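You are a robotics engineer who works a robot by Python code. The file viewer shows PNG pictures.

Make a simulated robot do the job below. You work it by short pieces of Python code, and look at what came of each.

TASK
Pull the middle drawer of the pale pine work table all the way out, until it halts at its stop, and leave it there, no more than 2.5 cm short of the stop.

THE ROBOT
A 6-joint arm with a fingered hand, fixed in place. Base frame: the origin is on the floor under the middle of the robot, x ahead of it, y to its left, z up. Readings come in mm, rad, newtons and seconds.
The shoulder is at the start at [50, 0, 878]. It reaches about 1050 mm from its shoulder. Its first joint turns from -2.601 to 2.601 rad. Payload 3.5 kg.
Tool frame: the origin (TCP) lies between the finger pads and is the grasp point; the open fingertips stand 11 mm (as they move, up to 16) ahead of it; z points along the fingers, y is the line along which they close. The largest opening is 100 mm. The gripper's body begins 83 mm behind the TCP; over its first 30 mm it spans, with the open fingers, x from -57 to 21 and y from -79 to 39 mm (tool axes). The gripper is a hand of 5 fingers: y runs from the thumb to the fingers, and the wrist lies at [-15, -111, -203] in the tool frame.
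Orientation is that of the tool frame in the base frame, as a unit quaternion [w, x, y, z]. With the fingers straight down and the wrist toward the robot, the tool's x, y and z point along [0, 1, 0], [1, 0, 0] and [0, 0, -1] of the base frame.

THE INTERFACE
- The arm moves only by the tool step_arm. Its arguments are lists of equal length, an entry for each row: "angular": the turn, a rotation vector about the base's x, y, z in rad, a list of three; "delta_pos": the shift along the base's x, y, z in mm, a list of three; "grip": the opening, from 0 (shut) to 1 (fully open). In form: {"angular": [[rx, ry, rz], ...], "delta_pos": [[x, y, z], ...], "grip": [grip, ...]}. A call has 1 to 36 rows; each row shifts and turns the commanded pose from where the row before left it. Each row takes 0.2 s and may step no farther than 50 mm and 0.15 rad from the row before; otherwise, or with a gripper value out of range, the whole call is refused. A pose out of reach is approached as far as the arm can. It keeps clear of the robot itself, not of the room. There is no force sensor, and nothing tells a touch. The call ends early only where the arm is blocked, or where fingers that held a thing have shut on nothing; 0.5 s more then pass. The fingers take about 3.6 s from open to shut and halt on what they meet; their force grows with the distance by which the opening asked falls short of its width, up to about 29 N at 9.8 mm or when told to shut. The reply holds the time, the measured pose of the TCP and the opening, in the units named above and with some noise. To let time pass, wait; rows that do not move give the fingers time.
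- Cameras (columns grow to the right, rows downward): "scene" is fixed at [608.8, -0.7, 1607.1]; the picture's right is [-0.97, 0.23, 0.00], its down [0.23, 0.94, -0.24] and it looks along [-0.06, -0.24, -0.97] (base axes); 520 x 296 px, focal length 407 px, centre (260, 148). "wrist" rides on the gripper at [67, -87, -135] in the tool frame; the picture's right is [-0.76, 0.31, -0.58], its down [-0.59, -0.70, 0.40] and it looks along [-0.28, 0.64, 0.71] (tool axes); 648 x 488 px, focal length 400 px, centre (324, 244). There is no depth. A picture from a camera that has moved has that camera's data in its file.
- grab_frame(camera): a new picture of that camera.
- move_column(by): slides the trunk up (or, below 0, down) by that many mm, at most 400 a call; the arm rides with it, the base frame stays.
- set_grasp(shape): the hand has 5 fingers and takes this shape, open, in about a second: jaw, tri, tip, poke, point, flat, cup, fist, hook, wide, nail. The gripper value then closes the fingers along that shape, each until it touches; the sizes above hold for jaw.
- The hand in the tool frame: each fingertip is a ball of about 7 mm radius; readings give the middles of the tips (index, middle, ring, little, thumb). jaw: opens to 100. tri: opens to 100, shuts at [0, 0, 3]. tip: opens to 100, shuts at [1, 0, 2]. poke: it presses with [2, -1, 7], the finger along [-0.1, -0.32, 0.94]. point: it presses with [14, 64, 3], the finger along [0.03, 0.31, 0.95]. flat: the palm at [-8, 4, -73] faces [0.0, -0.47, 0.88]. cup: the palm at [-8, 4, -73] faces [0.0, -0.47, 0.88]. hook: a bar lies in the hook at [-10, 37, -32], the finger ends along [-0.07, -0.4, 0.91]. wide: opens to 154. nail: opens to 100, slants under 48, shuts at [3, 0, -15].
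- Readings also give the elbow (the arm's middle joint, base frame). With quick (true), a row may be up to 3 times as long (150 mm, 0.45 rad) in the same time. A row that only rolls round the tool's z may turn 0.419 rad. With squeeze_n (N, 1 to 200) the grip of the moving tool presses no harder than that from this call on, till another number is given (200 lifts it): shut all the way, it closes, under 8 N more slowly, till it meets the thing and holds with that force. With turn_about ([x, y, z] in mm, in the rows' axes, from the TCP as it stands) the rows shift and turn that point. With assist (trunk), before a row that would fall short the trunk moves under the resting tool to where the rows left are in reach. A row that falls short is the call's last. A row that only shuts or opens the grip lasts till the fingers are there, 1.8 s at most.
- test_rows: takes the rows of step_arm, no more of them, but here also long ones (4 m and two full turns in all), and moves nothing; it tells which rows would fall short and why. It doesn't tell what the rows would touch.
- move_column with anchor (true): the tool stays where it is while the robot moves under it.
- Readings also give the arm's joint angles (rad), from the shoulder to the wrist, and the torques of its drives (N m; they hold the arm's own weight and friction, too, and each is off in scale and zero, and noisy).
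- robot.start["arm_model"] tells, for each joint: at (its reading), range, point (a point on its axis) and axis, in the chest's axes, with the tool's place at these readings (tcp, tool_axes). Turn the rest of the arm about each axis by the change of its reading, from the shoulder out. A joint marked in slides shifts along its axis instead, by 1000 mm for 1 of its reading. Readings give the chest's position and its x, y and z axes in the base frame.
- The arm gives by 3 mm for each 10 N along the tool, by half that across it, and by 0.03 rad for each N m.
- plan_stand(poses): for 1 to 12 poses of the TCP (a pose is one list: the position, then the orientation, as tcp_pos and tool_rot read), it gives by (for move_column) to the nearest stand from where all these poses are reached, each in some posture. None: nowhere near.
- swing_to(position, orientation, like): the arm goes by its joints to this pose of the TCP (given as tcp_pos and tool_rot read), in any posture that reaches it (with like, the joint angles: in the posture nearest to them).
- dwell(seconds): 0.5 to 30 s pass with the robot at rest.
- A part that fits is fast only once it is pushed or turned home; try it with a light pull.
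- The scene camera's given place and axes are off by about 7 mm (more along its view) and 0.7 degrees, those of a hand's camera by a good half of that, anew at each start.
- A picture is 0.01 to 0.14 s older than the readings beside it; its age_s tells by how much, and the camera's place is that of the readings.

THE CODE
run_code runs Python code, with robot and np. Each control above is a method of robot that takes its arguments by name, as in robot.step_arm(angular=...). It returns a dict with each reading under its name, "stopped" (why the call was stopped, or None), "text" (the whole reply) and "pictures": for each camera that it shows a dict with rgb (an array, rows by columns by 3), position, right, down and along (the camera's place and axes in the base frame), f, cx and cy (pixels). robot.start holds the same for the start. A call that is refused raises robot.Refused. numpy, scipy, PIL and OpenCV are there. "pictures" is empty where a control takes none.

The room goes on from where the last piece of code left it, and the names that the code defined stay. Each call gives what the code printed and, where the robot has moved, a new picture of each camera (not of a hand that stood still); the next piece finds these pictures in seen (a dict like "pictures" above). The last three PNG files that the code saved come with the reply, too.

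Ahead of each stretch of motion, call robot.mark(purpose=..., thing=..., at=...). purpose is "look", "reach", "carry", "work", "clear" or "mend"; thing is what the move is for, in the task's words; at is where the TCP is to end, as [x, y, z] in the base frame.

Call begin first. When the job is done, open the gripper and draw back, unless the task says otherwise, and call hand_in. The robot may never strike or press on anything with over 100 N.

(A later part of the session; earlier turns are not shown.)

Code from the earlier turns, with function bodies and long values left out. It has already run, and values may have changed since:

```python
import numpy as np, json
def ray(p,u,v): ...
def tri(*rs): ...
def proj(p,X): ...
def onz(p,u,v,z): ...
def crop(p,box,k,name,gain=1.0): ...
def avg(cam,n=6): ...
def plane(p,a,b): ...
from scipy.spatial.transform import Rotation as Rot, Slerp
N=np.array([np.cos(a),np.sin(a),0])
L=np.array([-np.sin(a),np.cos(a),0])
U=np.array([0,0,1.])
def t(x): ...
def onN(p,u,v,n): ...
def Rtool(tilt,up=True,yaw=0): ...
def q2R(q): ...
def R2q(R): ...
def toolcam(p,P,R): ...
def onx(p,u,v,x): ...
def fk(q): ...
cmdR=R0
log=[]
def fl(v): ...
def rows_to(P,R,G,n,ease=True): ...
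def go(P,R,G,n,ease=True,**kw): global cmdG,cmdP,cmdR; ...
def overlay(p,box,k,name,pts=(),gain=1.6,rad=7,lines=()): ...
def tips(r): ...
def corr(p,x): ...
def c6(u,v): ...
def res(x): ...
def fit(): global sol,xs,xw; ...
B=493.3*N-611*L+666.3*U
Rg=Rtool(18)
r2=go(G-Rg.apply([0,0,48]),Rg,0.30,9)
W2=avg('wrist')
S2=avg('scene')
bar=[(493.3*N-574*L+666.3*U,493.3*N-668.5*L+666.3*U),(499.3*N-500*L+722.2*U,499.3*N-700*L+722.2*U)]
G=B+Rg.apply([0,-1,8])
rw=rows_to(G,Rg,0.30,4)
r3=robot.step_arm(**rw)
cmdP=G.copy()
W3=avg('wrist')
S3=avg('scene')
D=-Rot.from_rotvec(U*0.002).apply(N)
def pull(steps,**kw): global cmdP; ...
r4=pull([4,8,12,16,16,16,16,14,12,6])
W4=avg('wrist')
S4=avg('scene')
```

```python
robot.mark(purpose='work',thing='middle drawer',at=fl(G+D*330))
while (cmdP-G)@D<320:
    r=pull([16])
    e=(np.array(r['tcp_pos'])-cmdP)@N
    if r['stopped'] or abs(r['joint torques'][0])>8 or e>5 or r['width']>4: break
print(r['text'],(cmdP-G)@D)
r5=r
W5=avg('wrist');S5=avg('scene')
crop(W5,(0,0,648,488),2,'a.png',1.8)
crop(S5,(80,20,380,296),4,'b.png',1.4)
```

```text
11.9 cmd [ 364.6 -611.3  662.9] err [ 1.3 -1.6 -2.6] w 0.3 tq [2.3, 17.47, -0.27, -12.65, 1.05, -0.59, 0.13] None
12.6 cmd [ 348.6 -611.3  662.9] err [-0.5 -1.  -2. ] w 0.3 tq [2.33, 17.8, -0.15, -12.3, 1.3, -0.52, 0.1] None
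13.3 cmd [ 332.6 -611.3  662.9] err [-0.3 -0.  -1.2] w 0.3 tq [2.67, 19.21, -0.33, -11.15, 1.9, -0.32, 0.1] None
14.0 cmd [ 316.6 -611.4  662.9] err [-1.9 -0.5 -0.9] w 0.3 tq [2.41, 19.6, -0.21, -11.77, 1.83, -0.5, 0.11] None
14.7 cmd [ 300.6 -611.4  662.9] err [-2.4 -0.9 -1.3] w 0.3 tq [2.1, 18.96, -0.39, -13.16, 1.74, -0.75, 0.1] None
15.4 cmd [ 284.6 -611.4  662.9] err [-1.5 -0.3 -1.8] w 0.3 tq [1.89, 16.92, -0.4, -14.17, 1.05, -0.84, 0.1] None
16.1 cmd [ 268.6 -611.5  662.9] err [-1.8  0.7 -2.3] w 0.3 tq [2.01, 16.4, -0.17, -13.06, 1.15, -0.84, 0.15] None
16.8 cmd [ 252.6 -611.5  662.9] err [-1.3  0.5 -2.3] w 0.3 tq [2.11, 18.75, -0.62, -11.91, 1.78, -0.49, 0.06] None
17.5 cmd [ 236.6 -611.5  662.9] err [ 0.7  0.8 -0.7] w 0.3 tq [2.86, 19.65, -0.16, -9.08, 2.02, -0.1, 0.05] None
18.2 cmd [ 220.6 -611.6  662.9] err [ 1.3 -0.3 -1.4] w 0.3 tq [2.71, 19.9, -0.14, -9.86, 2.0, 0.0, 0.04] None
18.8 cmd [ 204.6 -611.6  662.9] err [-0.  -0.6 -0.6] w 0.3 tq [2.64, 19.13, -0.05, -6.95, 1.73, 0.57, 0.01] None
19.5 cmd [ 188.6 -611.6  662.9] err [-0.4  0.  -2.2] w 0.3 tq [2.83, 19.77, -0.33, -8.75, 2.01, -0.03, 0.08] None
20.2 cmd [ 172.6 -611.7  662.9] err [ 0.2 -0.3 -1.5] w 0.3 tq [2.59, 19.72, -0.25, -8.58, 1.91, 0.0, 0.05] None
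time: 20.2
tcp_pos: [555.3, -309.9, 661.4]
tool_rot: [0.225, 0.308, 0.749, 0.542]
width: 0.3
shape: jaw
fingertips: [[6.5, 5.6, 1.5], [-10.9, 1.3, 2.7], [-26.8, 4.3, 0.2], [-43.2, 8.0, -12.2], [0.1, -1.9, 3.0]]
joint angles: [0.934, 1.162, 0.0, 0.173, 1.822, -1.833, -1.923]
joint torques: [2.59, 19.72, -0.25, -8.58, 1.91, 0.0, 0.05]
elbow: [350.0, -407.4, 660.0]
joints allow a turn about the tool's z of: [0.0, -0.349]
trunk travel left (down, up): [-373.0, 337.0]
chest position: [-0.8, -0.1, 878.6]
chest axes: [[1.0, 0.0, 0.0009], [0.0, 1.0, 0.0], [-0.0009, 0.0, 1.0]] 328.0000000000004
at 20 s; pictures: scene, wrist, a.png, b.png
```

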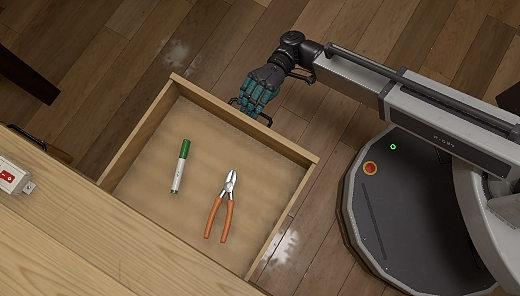

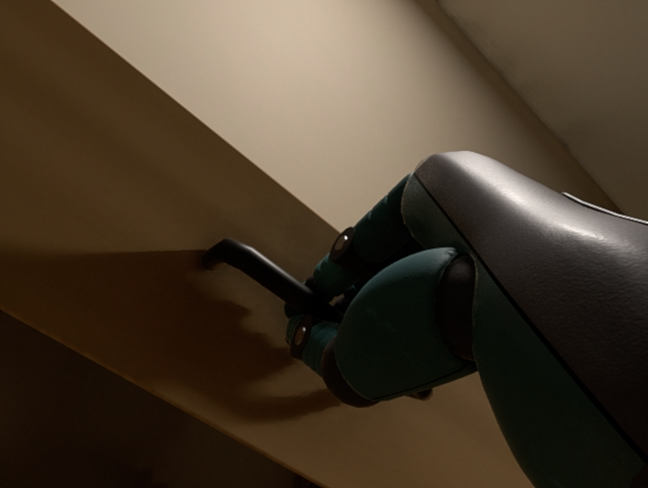

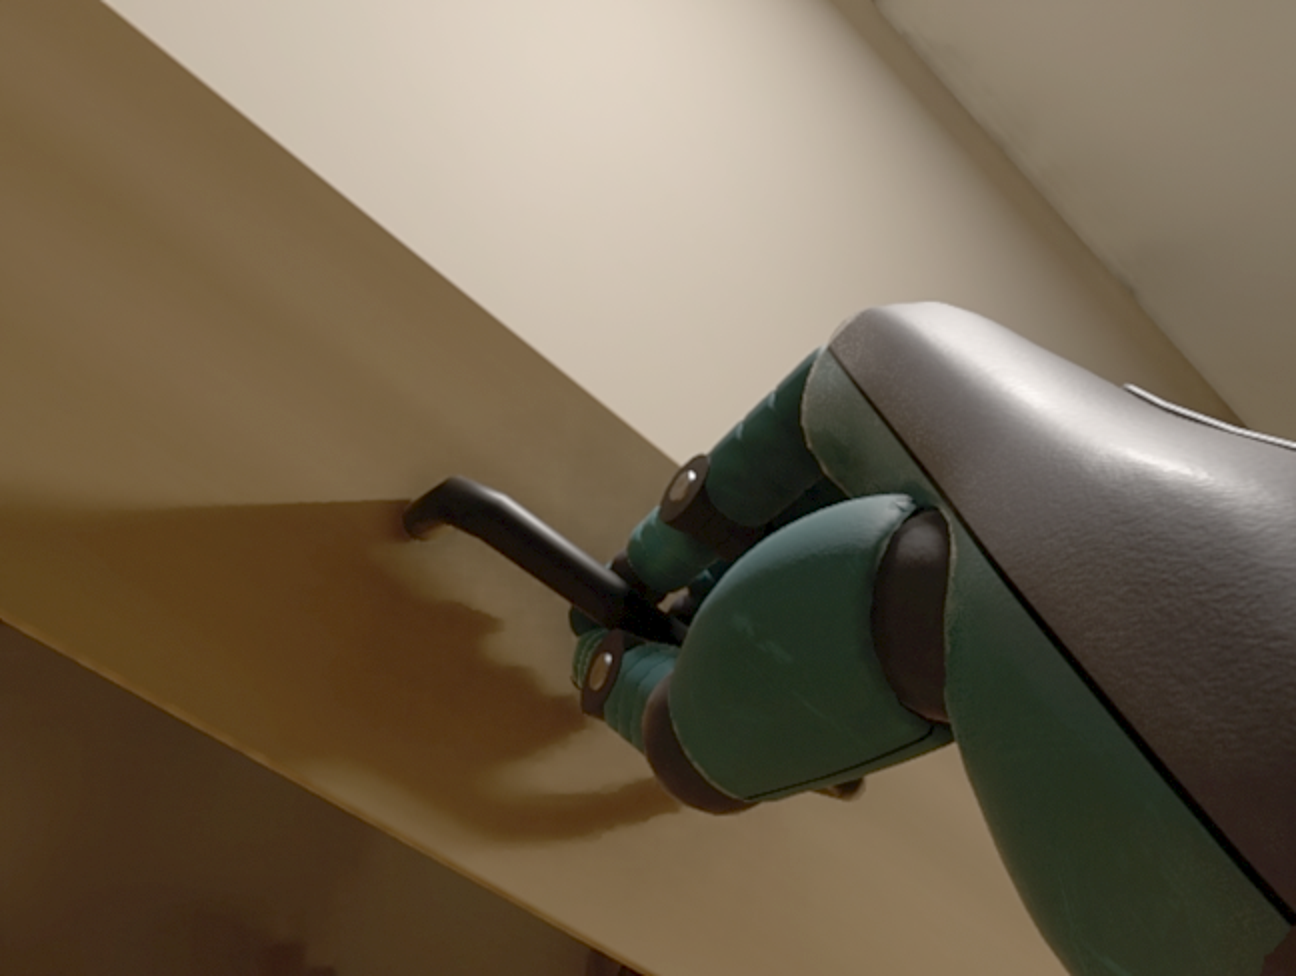

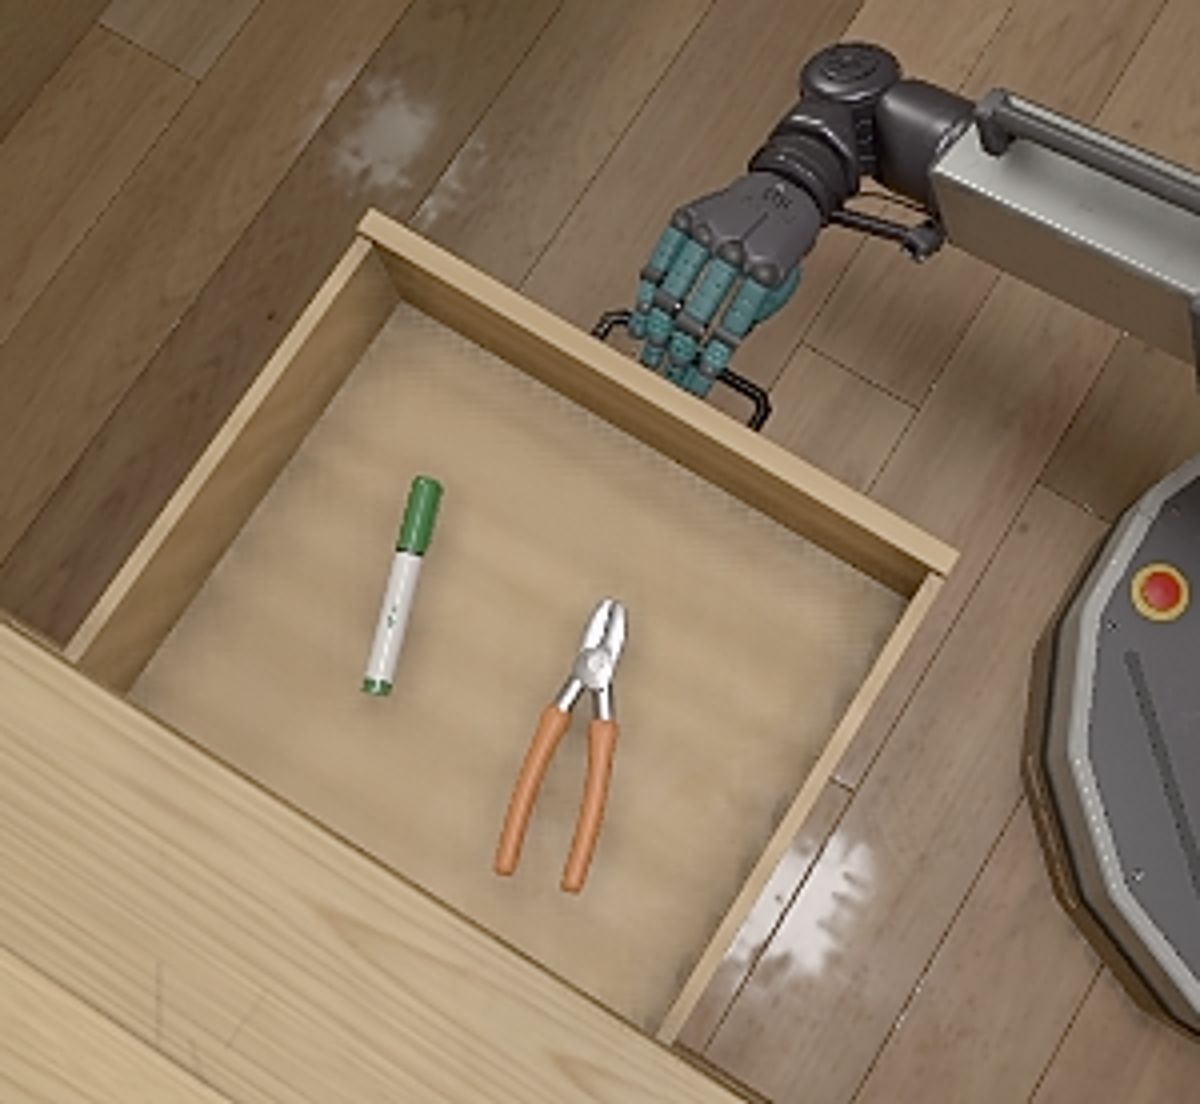

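```python
def bar_in_tool(W,uvs,r):
    c=corr(W,xw);return [t(onz(c,*uv,666.3)) for uv in uvs]
print('bar scene',t(onz(corr(S5,xs),80+745/4,20+385/4,666.3)),'tcp',t(r5['tcp_pos']))
print('front corners',t(onz(corr(S5,xs),80+371/4,20+208/4,718)),t(onz(corr(S5,xs),80+961/4,20+556/4,718)))
print('front corners at 120',t(onz(corr(S4,xs),80+196/5,100+236/5,718)),t(onz(corr(S4,xs),80+953/5,100+711/5,718)))
for dt in (0,2,2.5,3,4):
    n=14
    r=robot.test_rows(angular=[fl(L*np.radians(dt))]*n,delta_pos=[fl(D*16)]*n,grip=[0.]*n)
    print(dt,r['text'].split('\n')[0])
for ext in (400,450,500,550):
    print(ext,robot.plan_stand(poses=[fl(G+D*k)+R2q(Rg) for k in np.linspace(328,ext,5)])['text'])
print((Rot.from_rotvec(L*np.radians(4))*Rg*Rtool(22).inv()).magnitude())
```

```text
bar scene [ 157.2 -585.1  666.3] tcp [ 172.8 -612.   661.4]
front corners [ 194.  -819.2  718. ] [ 194.5 -423.3  718. ]
front corners at 120 [ 405.7 -817.9  718. ] [ 405.2 -423.8  718. ]
0 would fall short: row 2, 3, 4, 5, 6, 7, 8, 9, 10, 11, 12, 13, 14 (row 2: the arm would meet the robot's body; short by 13.0 mm and 0.0 rad; no clear posture reaches the last pose from here; it does with the tool turned by [-0.175, 0.087, -0.175] rad about the base axes; with assist the robot looks for a place from which the rows are in reach)
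2 would fall short: row 2, 3, 4, 5, 6, 7, 8, 9, 10, 11, 12, 13, 14 (row 2: the arm would meet the robot's body; short by 7.0 mm and 0.017 rad; the last pose is in reach with the trunk moved by 50.0 mm; with assist the robot looks for a place from which the rows are in reach)
2.5 would fall short: row 2, 3, 4, 5, 6, 7, 8, 9, 10, 11, 12, 13, 14 (row 2: the arm would meet the robot's body; short by 5.0 mm and 0.017 rad; another posture of the arm reaches the last pose; with assist the robot looks for a place from which the rows are in reach)
3 would fall short: row 3, 4, 5, 6, 7, 8, 9, 10, 11, 12, 13, 14 (row 3: the arm would meet the robot's body; short by 17.0 mm and 0.052 rad; another posture of the arm reaches the last pose; with assist the robot looks for a place from which the rows are in reach)
4 every row is in reach
400 by: 100.0
450 by: None
500 by: None
550 by: None
3.212940164695817e-16
at 20 s; pictures: scene, wrist
```

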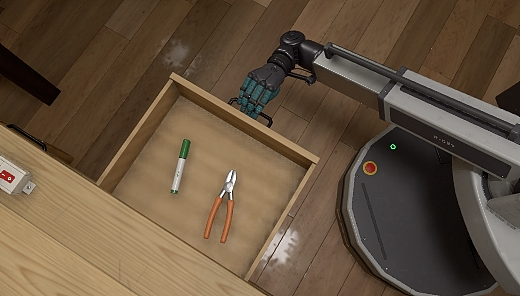

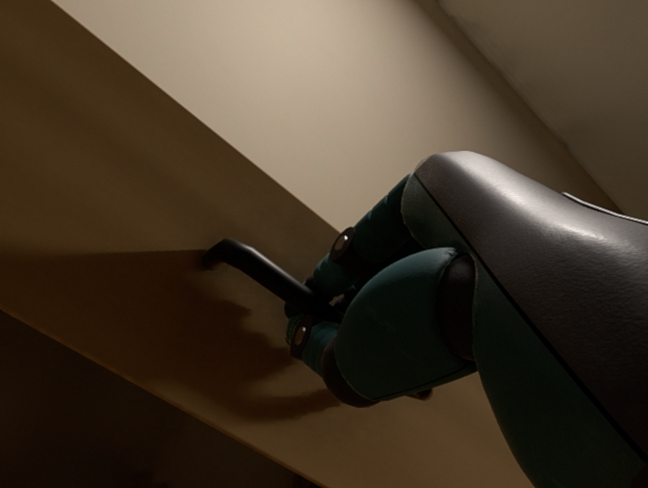

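```python
bt=np.array([0,1,-12.5]);tilt=18.
def plan_rows(P,R,seq):
    A=[];Dp=[]
    for d,dt in seq:
        rv=L*np.radians(dt);R2=Rot.from_rotvec(rv)*R;P2=P+R.apply(bt)+D*d-R2.apply(bt)
        A.append(fl(rv));Dp.append(fl(P2-P));P,R=P2,R2
    return dict(angular=A,delta_pos=Dp,grip=[0.]*len(A)),P,R
seq=[(15,4.5)]*5+[(15,3)]*4
rw,Pe,Re=plan_rows(cmdP,cmdR,seq)
tx=robot.test_rows(**rw)['text'];print(tx.split('\n')[0])
if tx.startswith('every'):
    robot.mark(purpose='work',thing='middle drawer',at=fl(Pe))
    for st in seq:
        rw,P2,R2=plan_rows(cmdP,cmdR,[st])
        r=robot.step_arm(**rw);cmdP,cmdR=P2,R2;tilt+=st[1];log.append(r)
        e=t(np.array(r['tcp_pos'])-cmdP)
        print(r['time'],tilt,'cmd',t(cmdP),'err',e,'w',r['width'],'tq',r['joint torques'],r['stopped'])
        if r['stopped'] or abs(r['joint torques'][0])>7.5 or e[0]>4.5 or r['width']>4: break
    r6=r;print(r['text'])
    W6=avg('wrist');S6=avg('scene')
    crop(W6,(0,0,648,488),2,'a.png',1.8)
    crop(S6,(80,0,380,296),4,'b.png',1.4)
```

```text
every row is in reach
20.9 22.5 cmd [ 157.2 -611.7  662. ] err [ 9.1 -1.9 -1.2] w 0.3 tq [9.79, 19.18, -0.13, -7.84, 1.96, -1.05, 0.12] None
time: 20.9
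tcp_pos: [551.8, -315.6, 660.8]
tool_rot: [0.209, 0.314, 0.771, 0.513]
width: 0.3
shape: jaw
fingertips: [[6.8, 6.8, 2.2], [-9.2, 2.3, 2.3], [-27.0, 4.9, 0.0], [-42.7, 10.3, -12.3], [1.0, -1.0, 0.1]]
joint angles: [0.951, 1.189, 0.0, 0.169, 1.744, -1.824, -1.908]
joint torques: [9.79, 19.18, -0.13, -7.84, 1.96, -1.05, 0.12]
elbow: [343.0, -414.4, 671.4]
joints allow a turn about the tool's z of: [0.0, -0.349]
trunk travel left (down, up): [-373.0, 337.0]
chest position: [0.5, 1.5, 877.3]
chest axes: [[1.0, 0.001, -0.0001], [-0.001, 1.0, -0.0008], [0.0001, 0.0008, 1.0]]
at 21 s; pictures: scene, wrist, a.png, b.png
```

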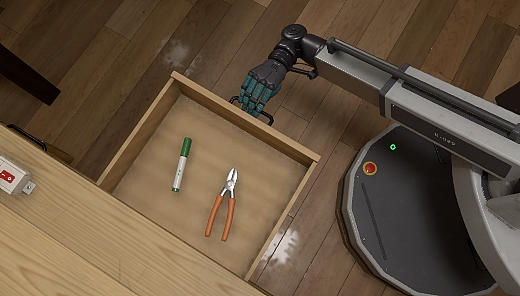

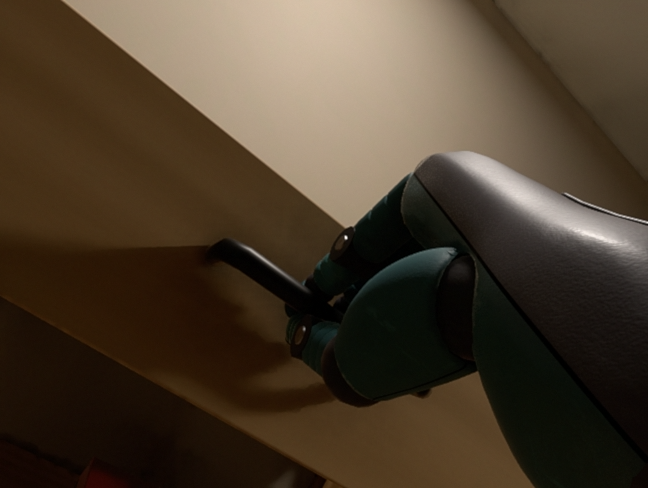

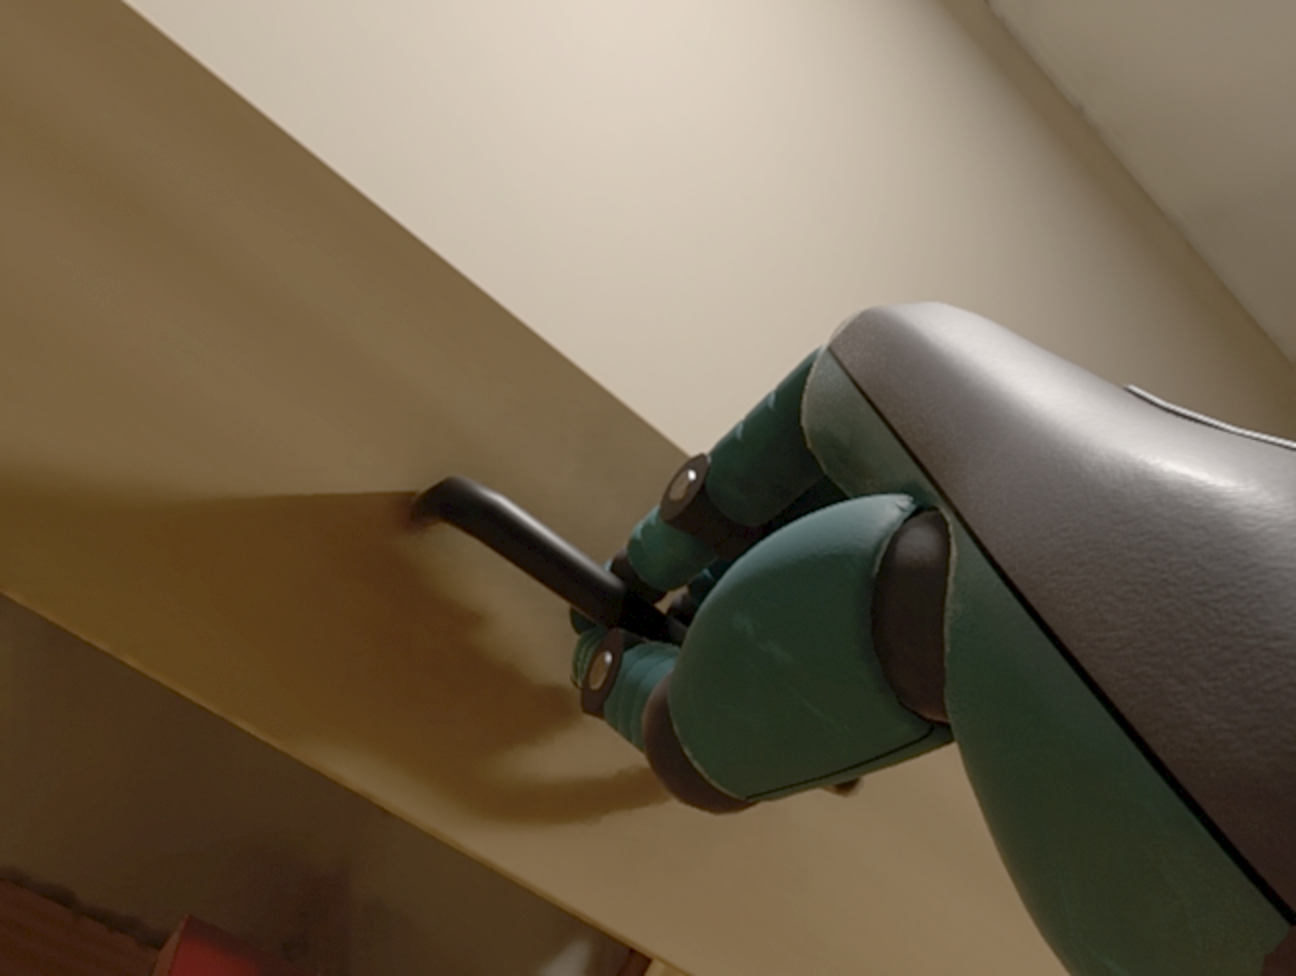

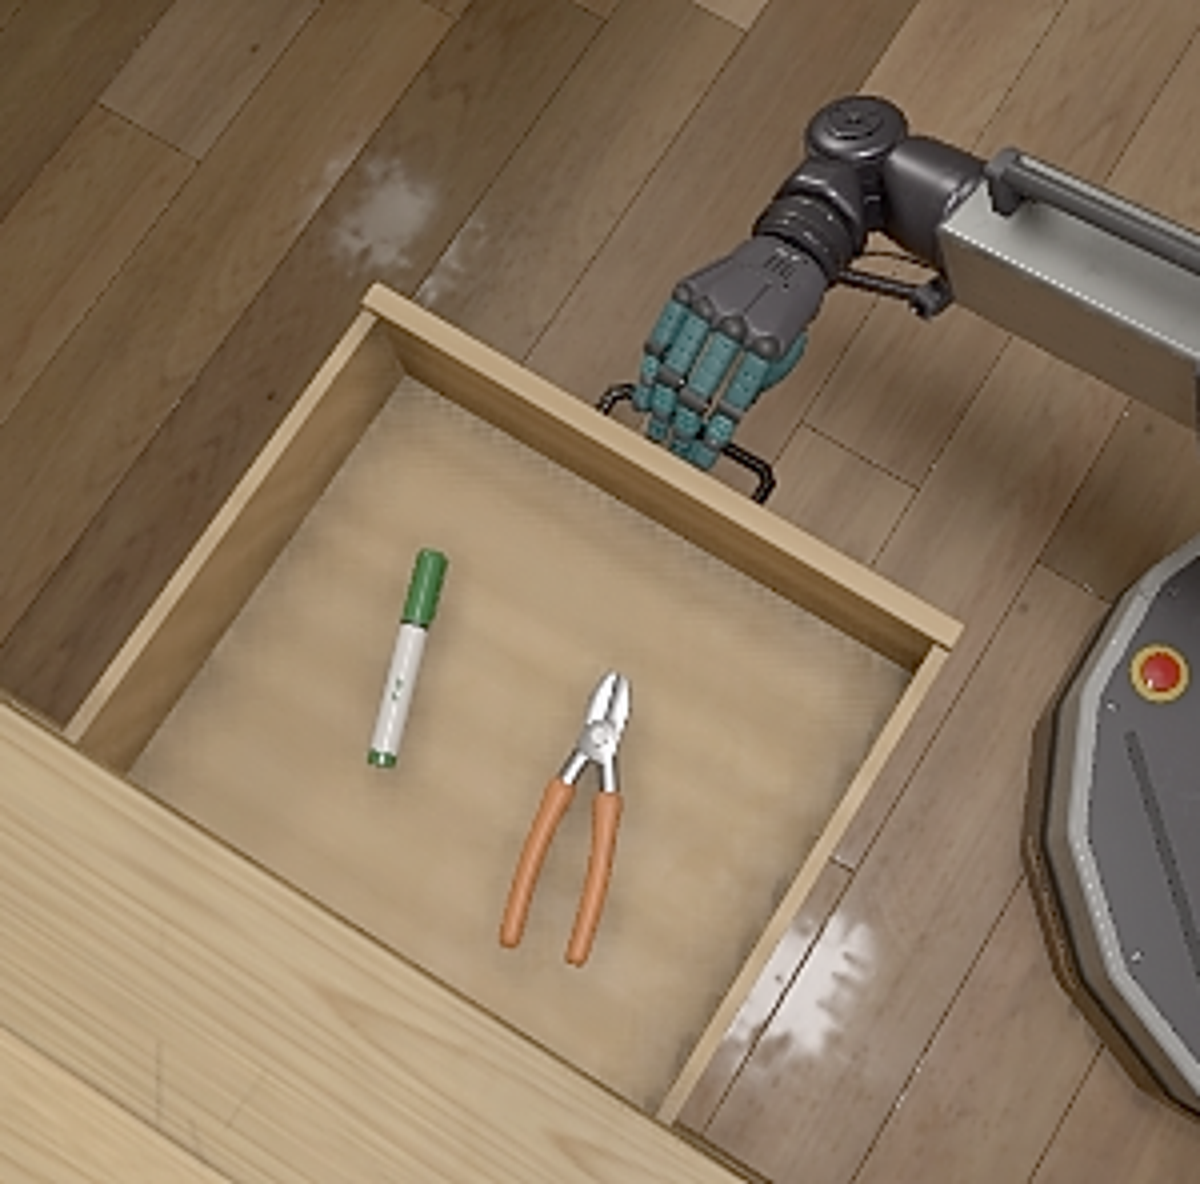

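```python
from scipy.ndimage import map_coordinates
def profile(S,ns):
    c=corr(S,xs);g=S['rgb'].astype(float).mean(2);out=[]
    for n in ns:
        uv=np.array([proj(c,n*N+l*L+718*U) for l in list(range(-790,-700,4))+list(range(-540,-450,4))])
        out.append(map_coordinates(g,[uv[:,1]-.5,uv[:,0]-.5],order=1).mean())
    return np.array(out)
def front(S):
    ns=np.arange(100,260,.5);p=profile(S,ns);d=np.gradient(p);res_=[]
    for sg in (1,-1):
        i=np.argmax(sg*d);w=np.clip(sg*d[i-7:i+8],0,None);res_.append(round(float(w@ns[i-7:i+8]/w.sum()),2))
    return res_
print(front(S5),front(S6))
rw,P2,R2=plan_rows(cmdP,cmdR,[(4,1.25),(4,1.25)])
robot.mark(purpose='work',thing='middle drawer',at=fl(P2))
r7=robot.step_arm(**rw);cmdP,cmdR=P2,R2;tilt+=2.5
print(r7['text'],r7['stopped'],t(cmdP),t(np.array(r7['tcp_pos'])-cmdP))
S7=avg('scene');print(front(S7))
```

```text
[193.54, 208.74] [188.75, 203.98]
time: 21.6
tcp_pos: [548.4, -317.6, 659.7]
tool_rot: [0.202, 0.318, 0.783, 0.495]
width: 0.3
shape: jaw
fingertips: [[7.4, 10.6, 2.6], [-7.4, 3.7, 3.1], [-28.2, 6.2, 1.1], [-42.6, 12.1, -12.2], [2.1, -0.3, 0.6]]
joint angles: [0.958, 1.203, 0.0, 0.168, 1.698, -1.815, -1.904]
joint torques: [15.47, 18.2, -0.29, -7.34, 1.29, -1.85, 0.23]
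elbow: [345.0, -417.2, 681.5]
joints allow a turn about the tool's z of: [0.0, -0.349]
trunk travel left (down, up): [-373.0, 337.0]
chest position: [1.0, 1.9, 877.3]
chest axes: [[1.0, 0.0008, -0.0008], [-0.0008, 1.0, -0.0014], [0.0008, 0.0014, 1.0]] None [ 148.9 -611.7  661.5] [13.5 -0.9 -1.8]
[188.75, 203.98]
at 22 s; pictures: scene, wrist
```

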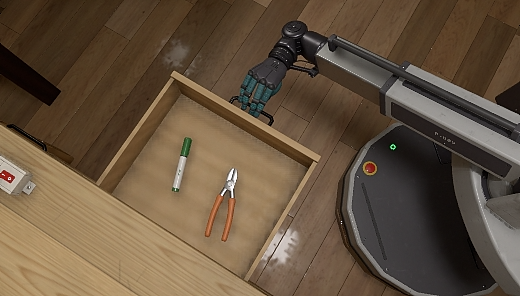

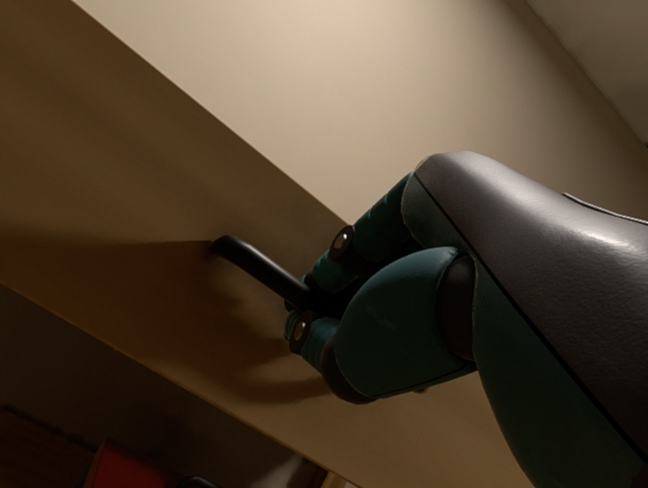

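```python
Pend=cmdP-75*N+55*U;Rend=Rtool(45)
cmdG=0.45
rw=rows_to(Pend,Rend,1.0,8)
rw={'angular':[[0,0,0]]+rw['angular'],'delta_pos':[[0,0,0]]+rw['delta_pos'],'grip':[0.45]+rw['grip']}
tx=robot.test_rows(**rw)['text'];print(tx)
if tx.startswith('every'):
    robot.mark(purpose='clear',thing='handle of the middle drawer',at=fl(Pend))
    r8=robot.step_arm(**rw);cmdP,cmdR,cmdG=Pend,Rend,1.0
    print(r8['text'],r8['stopped'],[t(x) for x in tips(r8)])
    S8=avg('scene');print(front(S8))
    crop(S8,(0,0,520,296),3,'b.png',1.3)
```

```text
would fall short: row 3, 4, 5, 6, 7, 8, 9 (row 3: the arm would meet the robot's body; short by 6.0 mm and 0.017 rad; the last pose is in reach with the trunk moved by 50.0 mm; with assist the robot looks for a place from which the rows are in reach)
fingertips at the last pose, as now bent (base frame): [[486.0, -370.0, 721.0], [493.0, -383.0, 717.0], [508.0, -397.0, 720.0], [515.0, -411.0, 734.0], [483.0, -380.0, 715.0]]
at 22 s; pictures: scene, wrist
```

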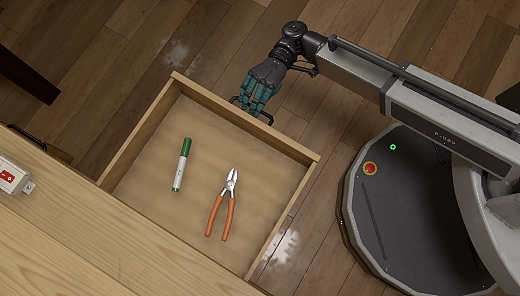

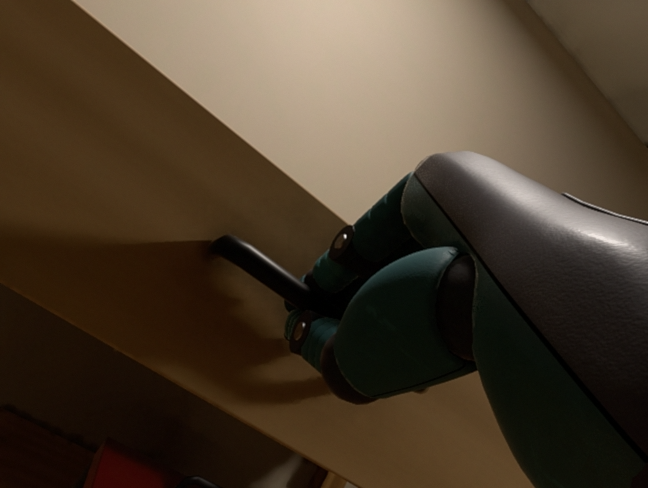

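```python
Pend=cmdP-95*N+50*U;Rend=Rtool(38,yaw=-25)
cmdG=0.45
rw=rows_to(Pend,Rend,1.0,8)
rw={'angular':[[0,0,0]]+rw['angular'],'delta_pos':[[0,0,0]]+rw['delta_pos'],'grip':[0.45]+rw['grip']}
tx=robot.test_rows(**rw)['text'];print(tx)
if tx.startswith('every'):
    robot.mark(purpose='clear',thing='handle of the middle drawer',at=fl(Pend))
    r8=robot.step_arm(**rw);cmdP,cmdR,cmdG=Pend,Rend,1.0
    print(r8['text'],r8['stopped'],[t(x) for x in tips(r8)])
    S8=avg('scene');print(front(S8))
    crop(S8,(0,0,520,296),3,'b.png',1.3)
```

```text
every row is in reach
fingertips at the last pose, as now bent (base frame): [[476.0, -386.0, 717.0], [477.0, -400.0, 712.0], [484.0, -420.0, 716.0], [483.0, -436.0, 729.0], [469.0, -393.0, 710.0]]
time: 25.3
tcp_pos: [470.4, -394.9, 712.0]
tool_rot: [0.251, 0.513, 0.738, 0.36]
width: 98.5
shape: jaw
fingertips: [[6.3, 55.7, 0.3], [-11.7, 55.5, 3.8], [-27.8, 56.7, 0.8], [-43.7, 52.5, -21.3], [-0.5, -56.8, 3.3]]
joint angles: [1.161, 1.332, 0.0, 0.066, 1.567, -1.511, -1.812]
joint torques: [0.56, 15.49, -0.08, -7.9, 1.19, -0.56, 0.01]
elbow: [223.0, -400.4, 769.4]
joints allow a turn about the tool's z of: [0.524, -1.222]
trunk travel left (down, up): [-373.0, 337.0]
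chest position: [-0.7, -0.3, 878.7]
chest axes: [[1.0, 0.0, 0.0013], [0.0, 1.0, 0.0004], [-0.0013, -0.0004, 1.0]] None [array([  86.6, -620.6,  755.7]), array([  81.5, -638. ,  753.4]), array([  73.3, -652. ,  756.3]), array([  48.5, -658. ,  766.5]), array([  23. , -598.9,  665.2])]
[188.74, 203.98]
at 25 s; pictures: scene, wrist, b.png
```

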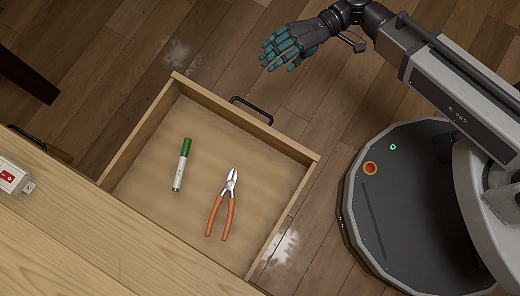

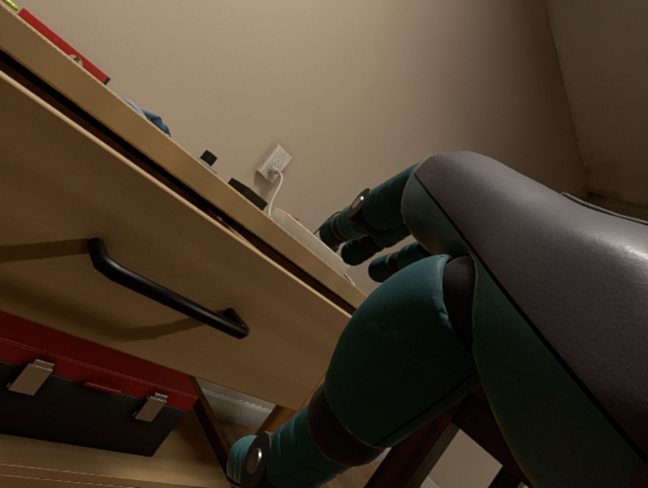

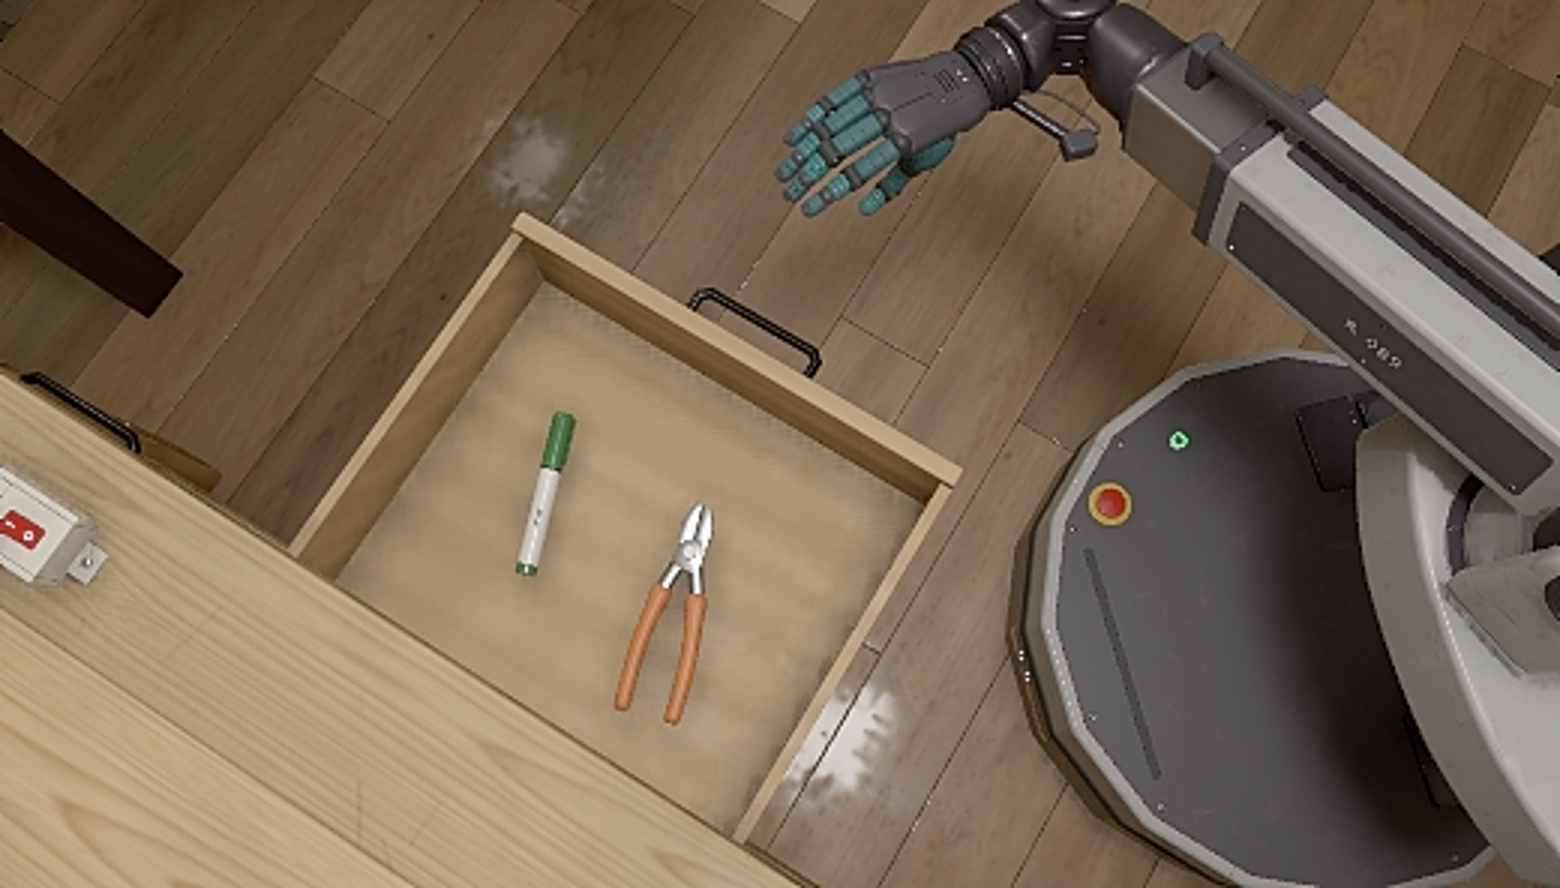

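Request:
hand_in()

```text
Handed in.
```

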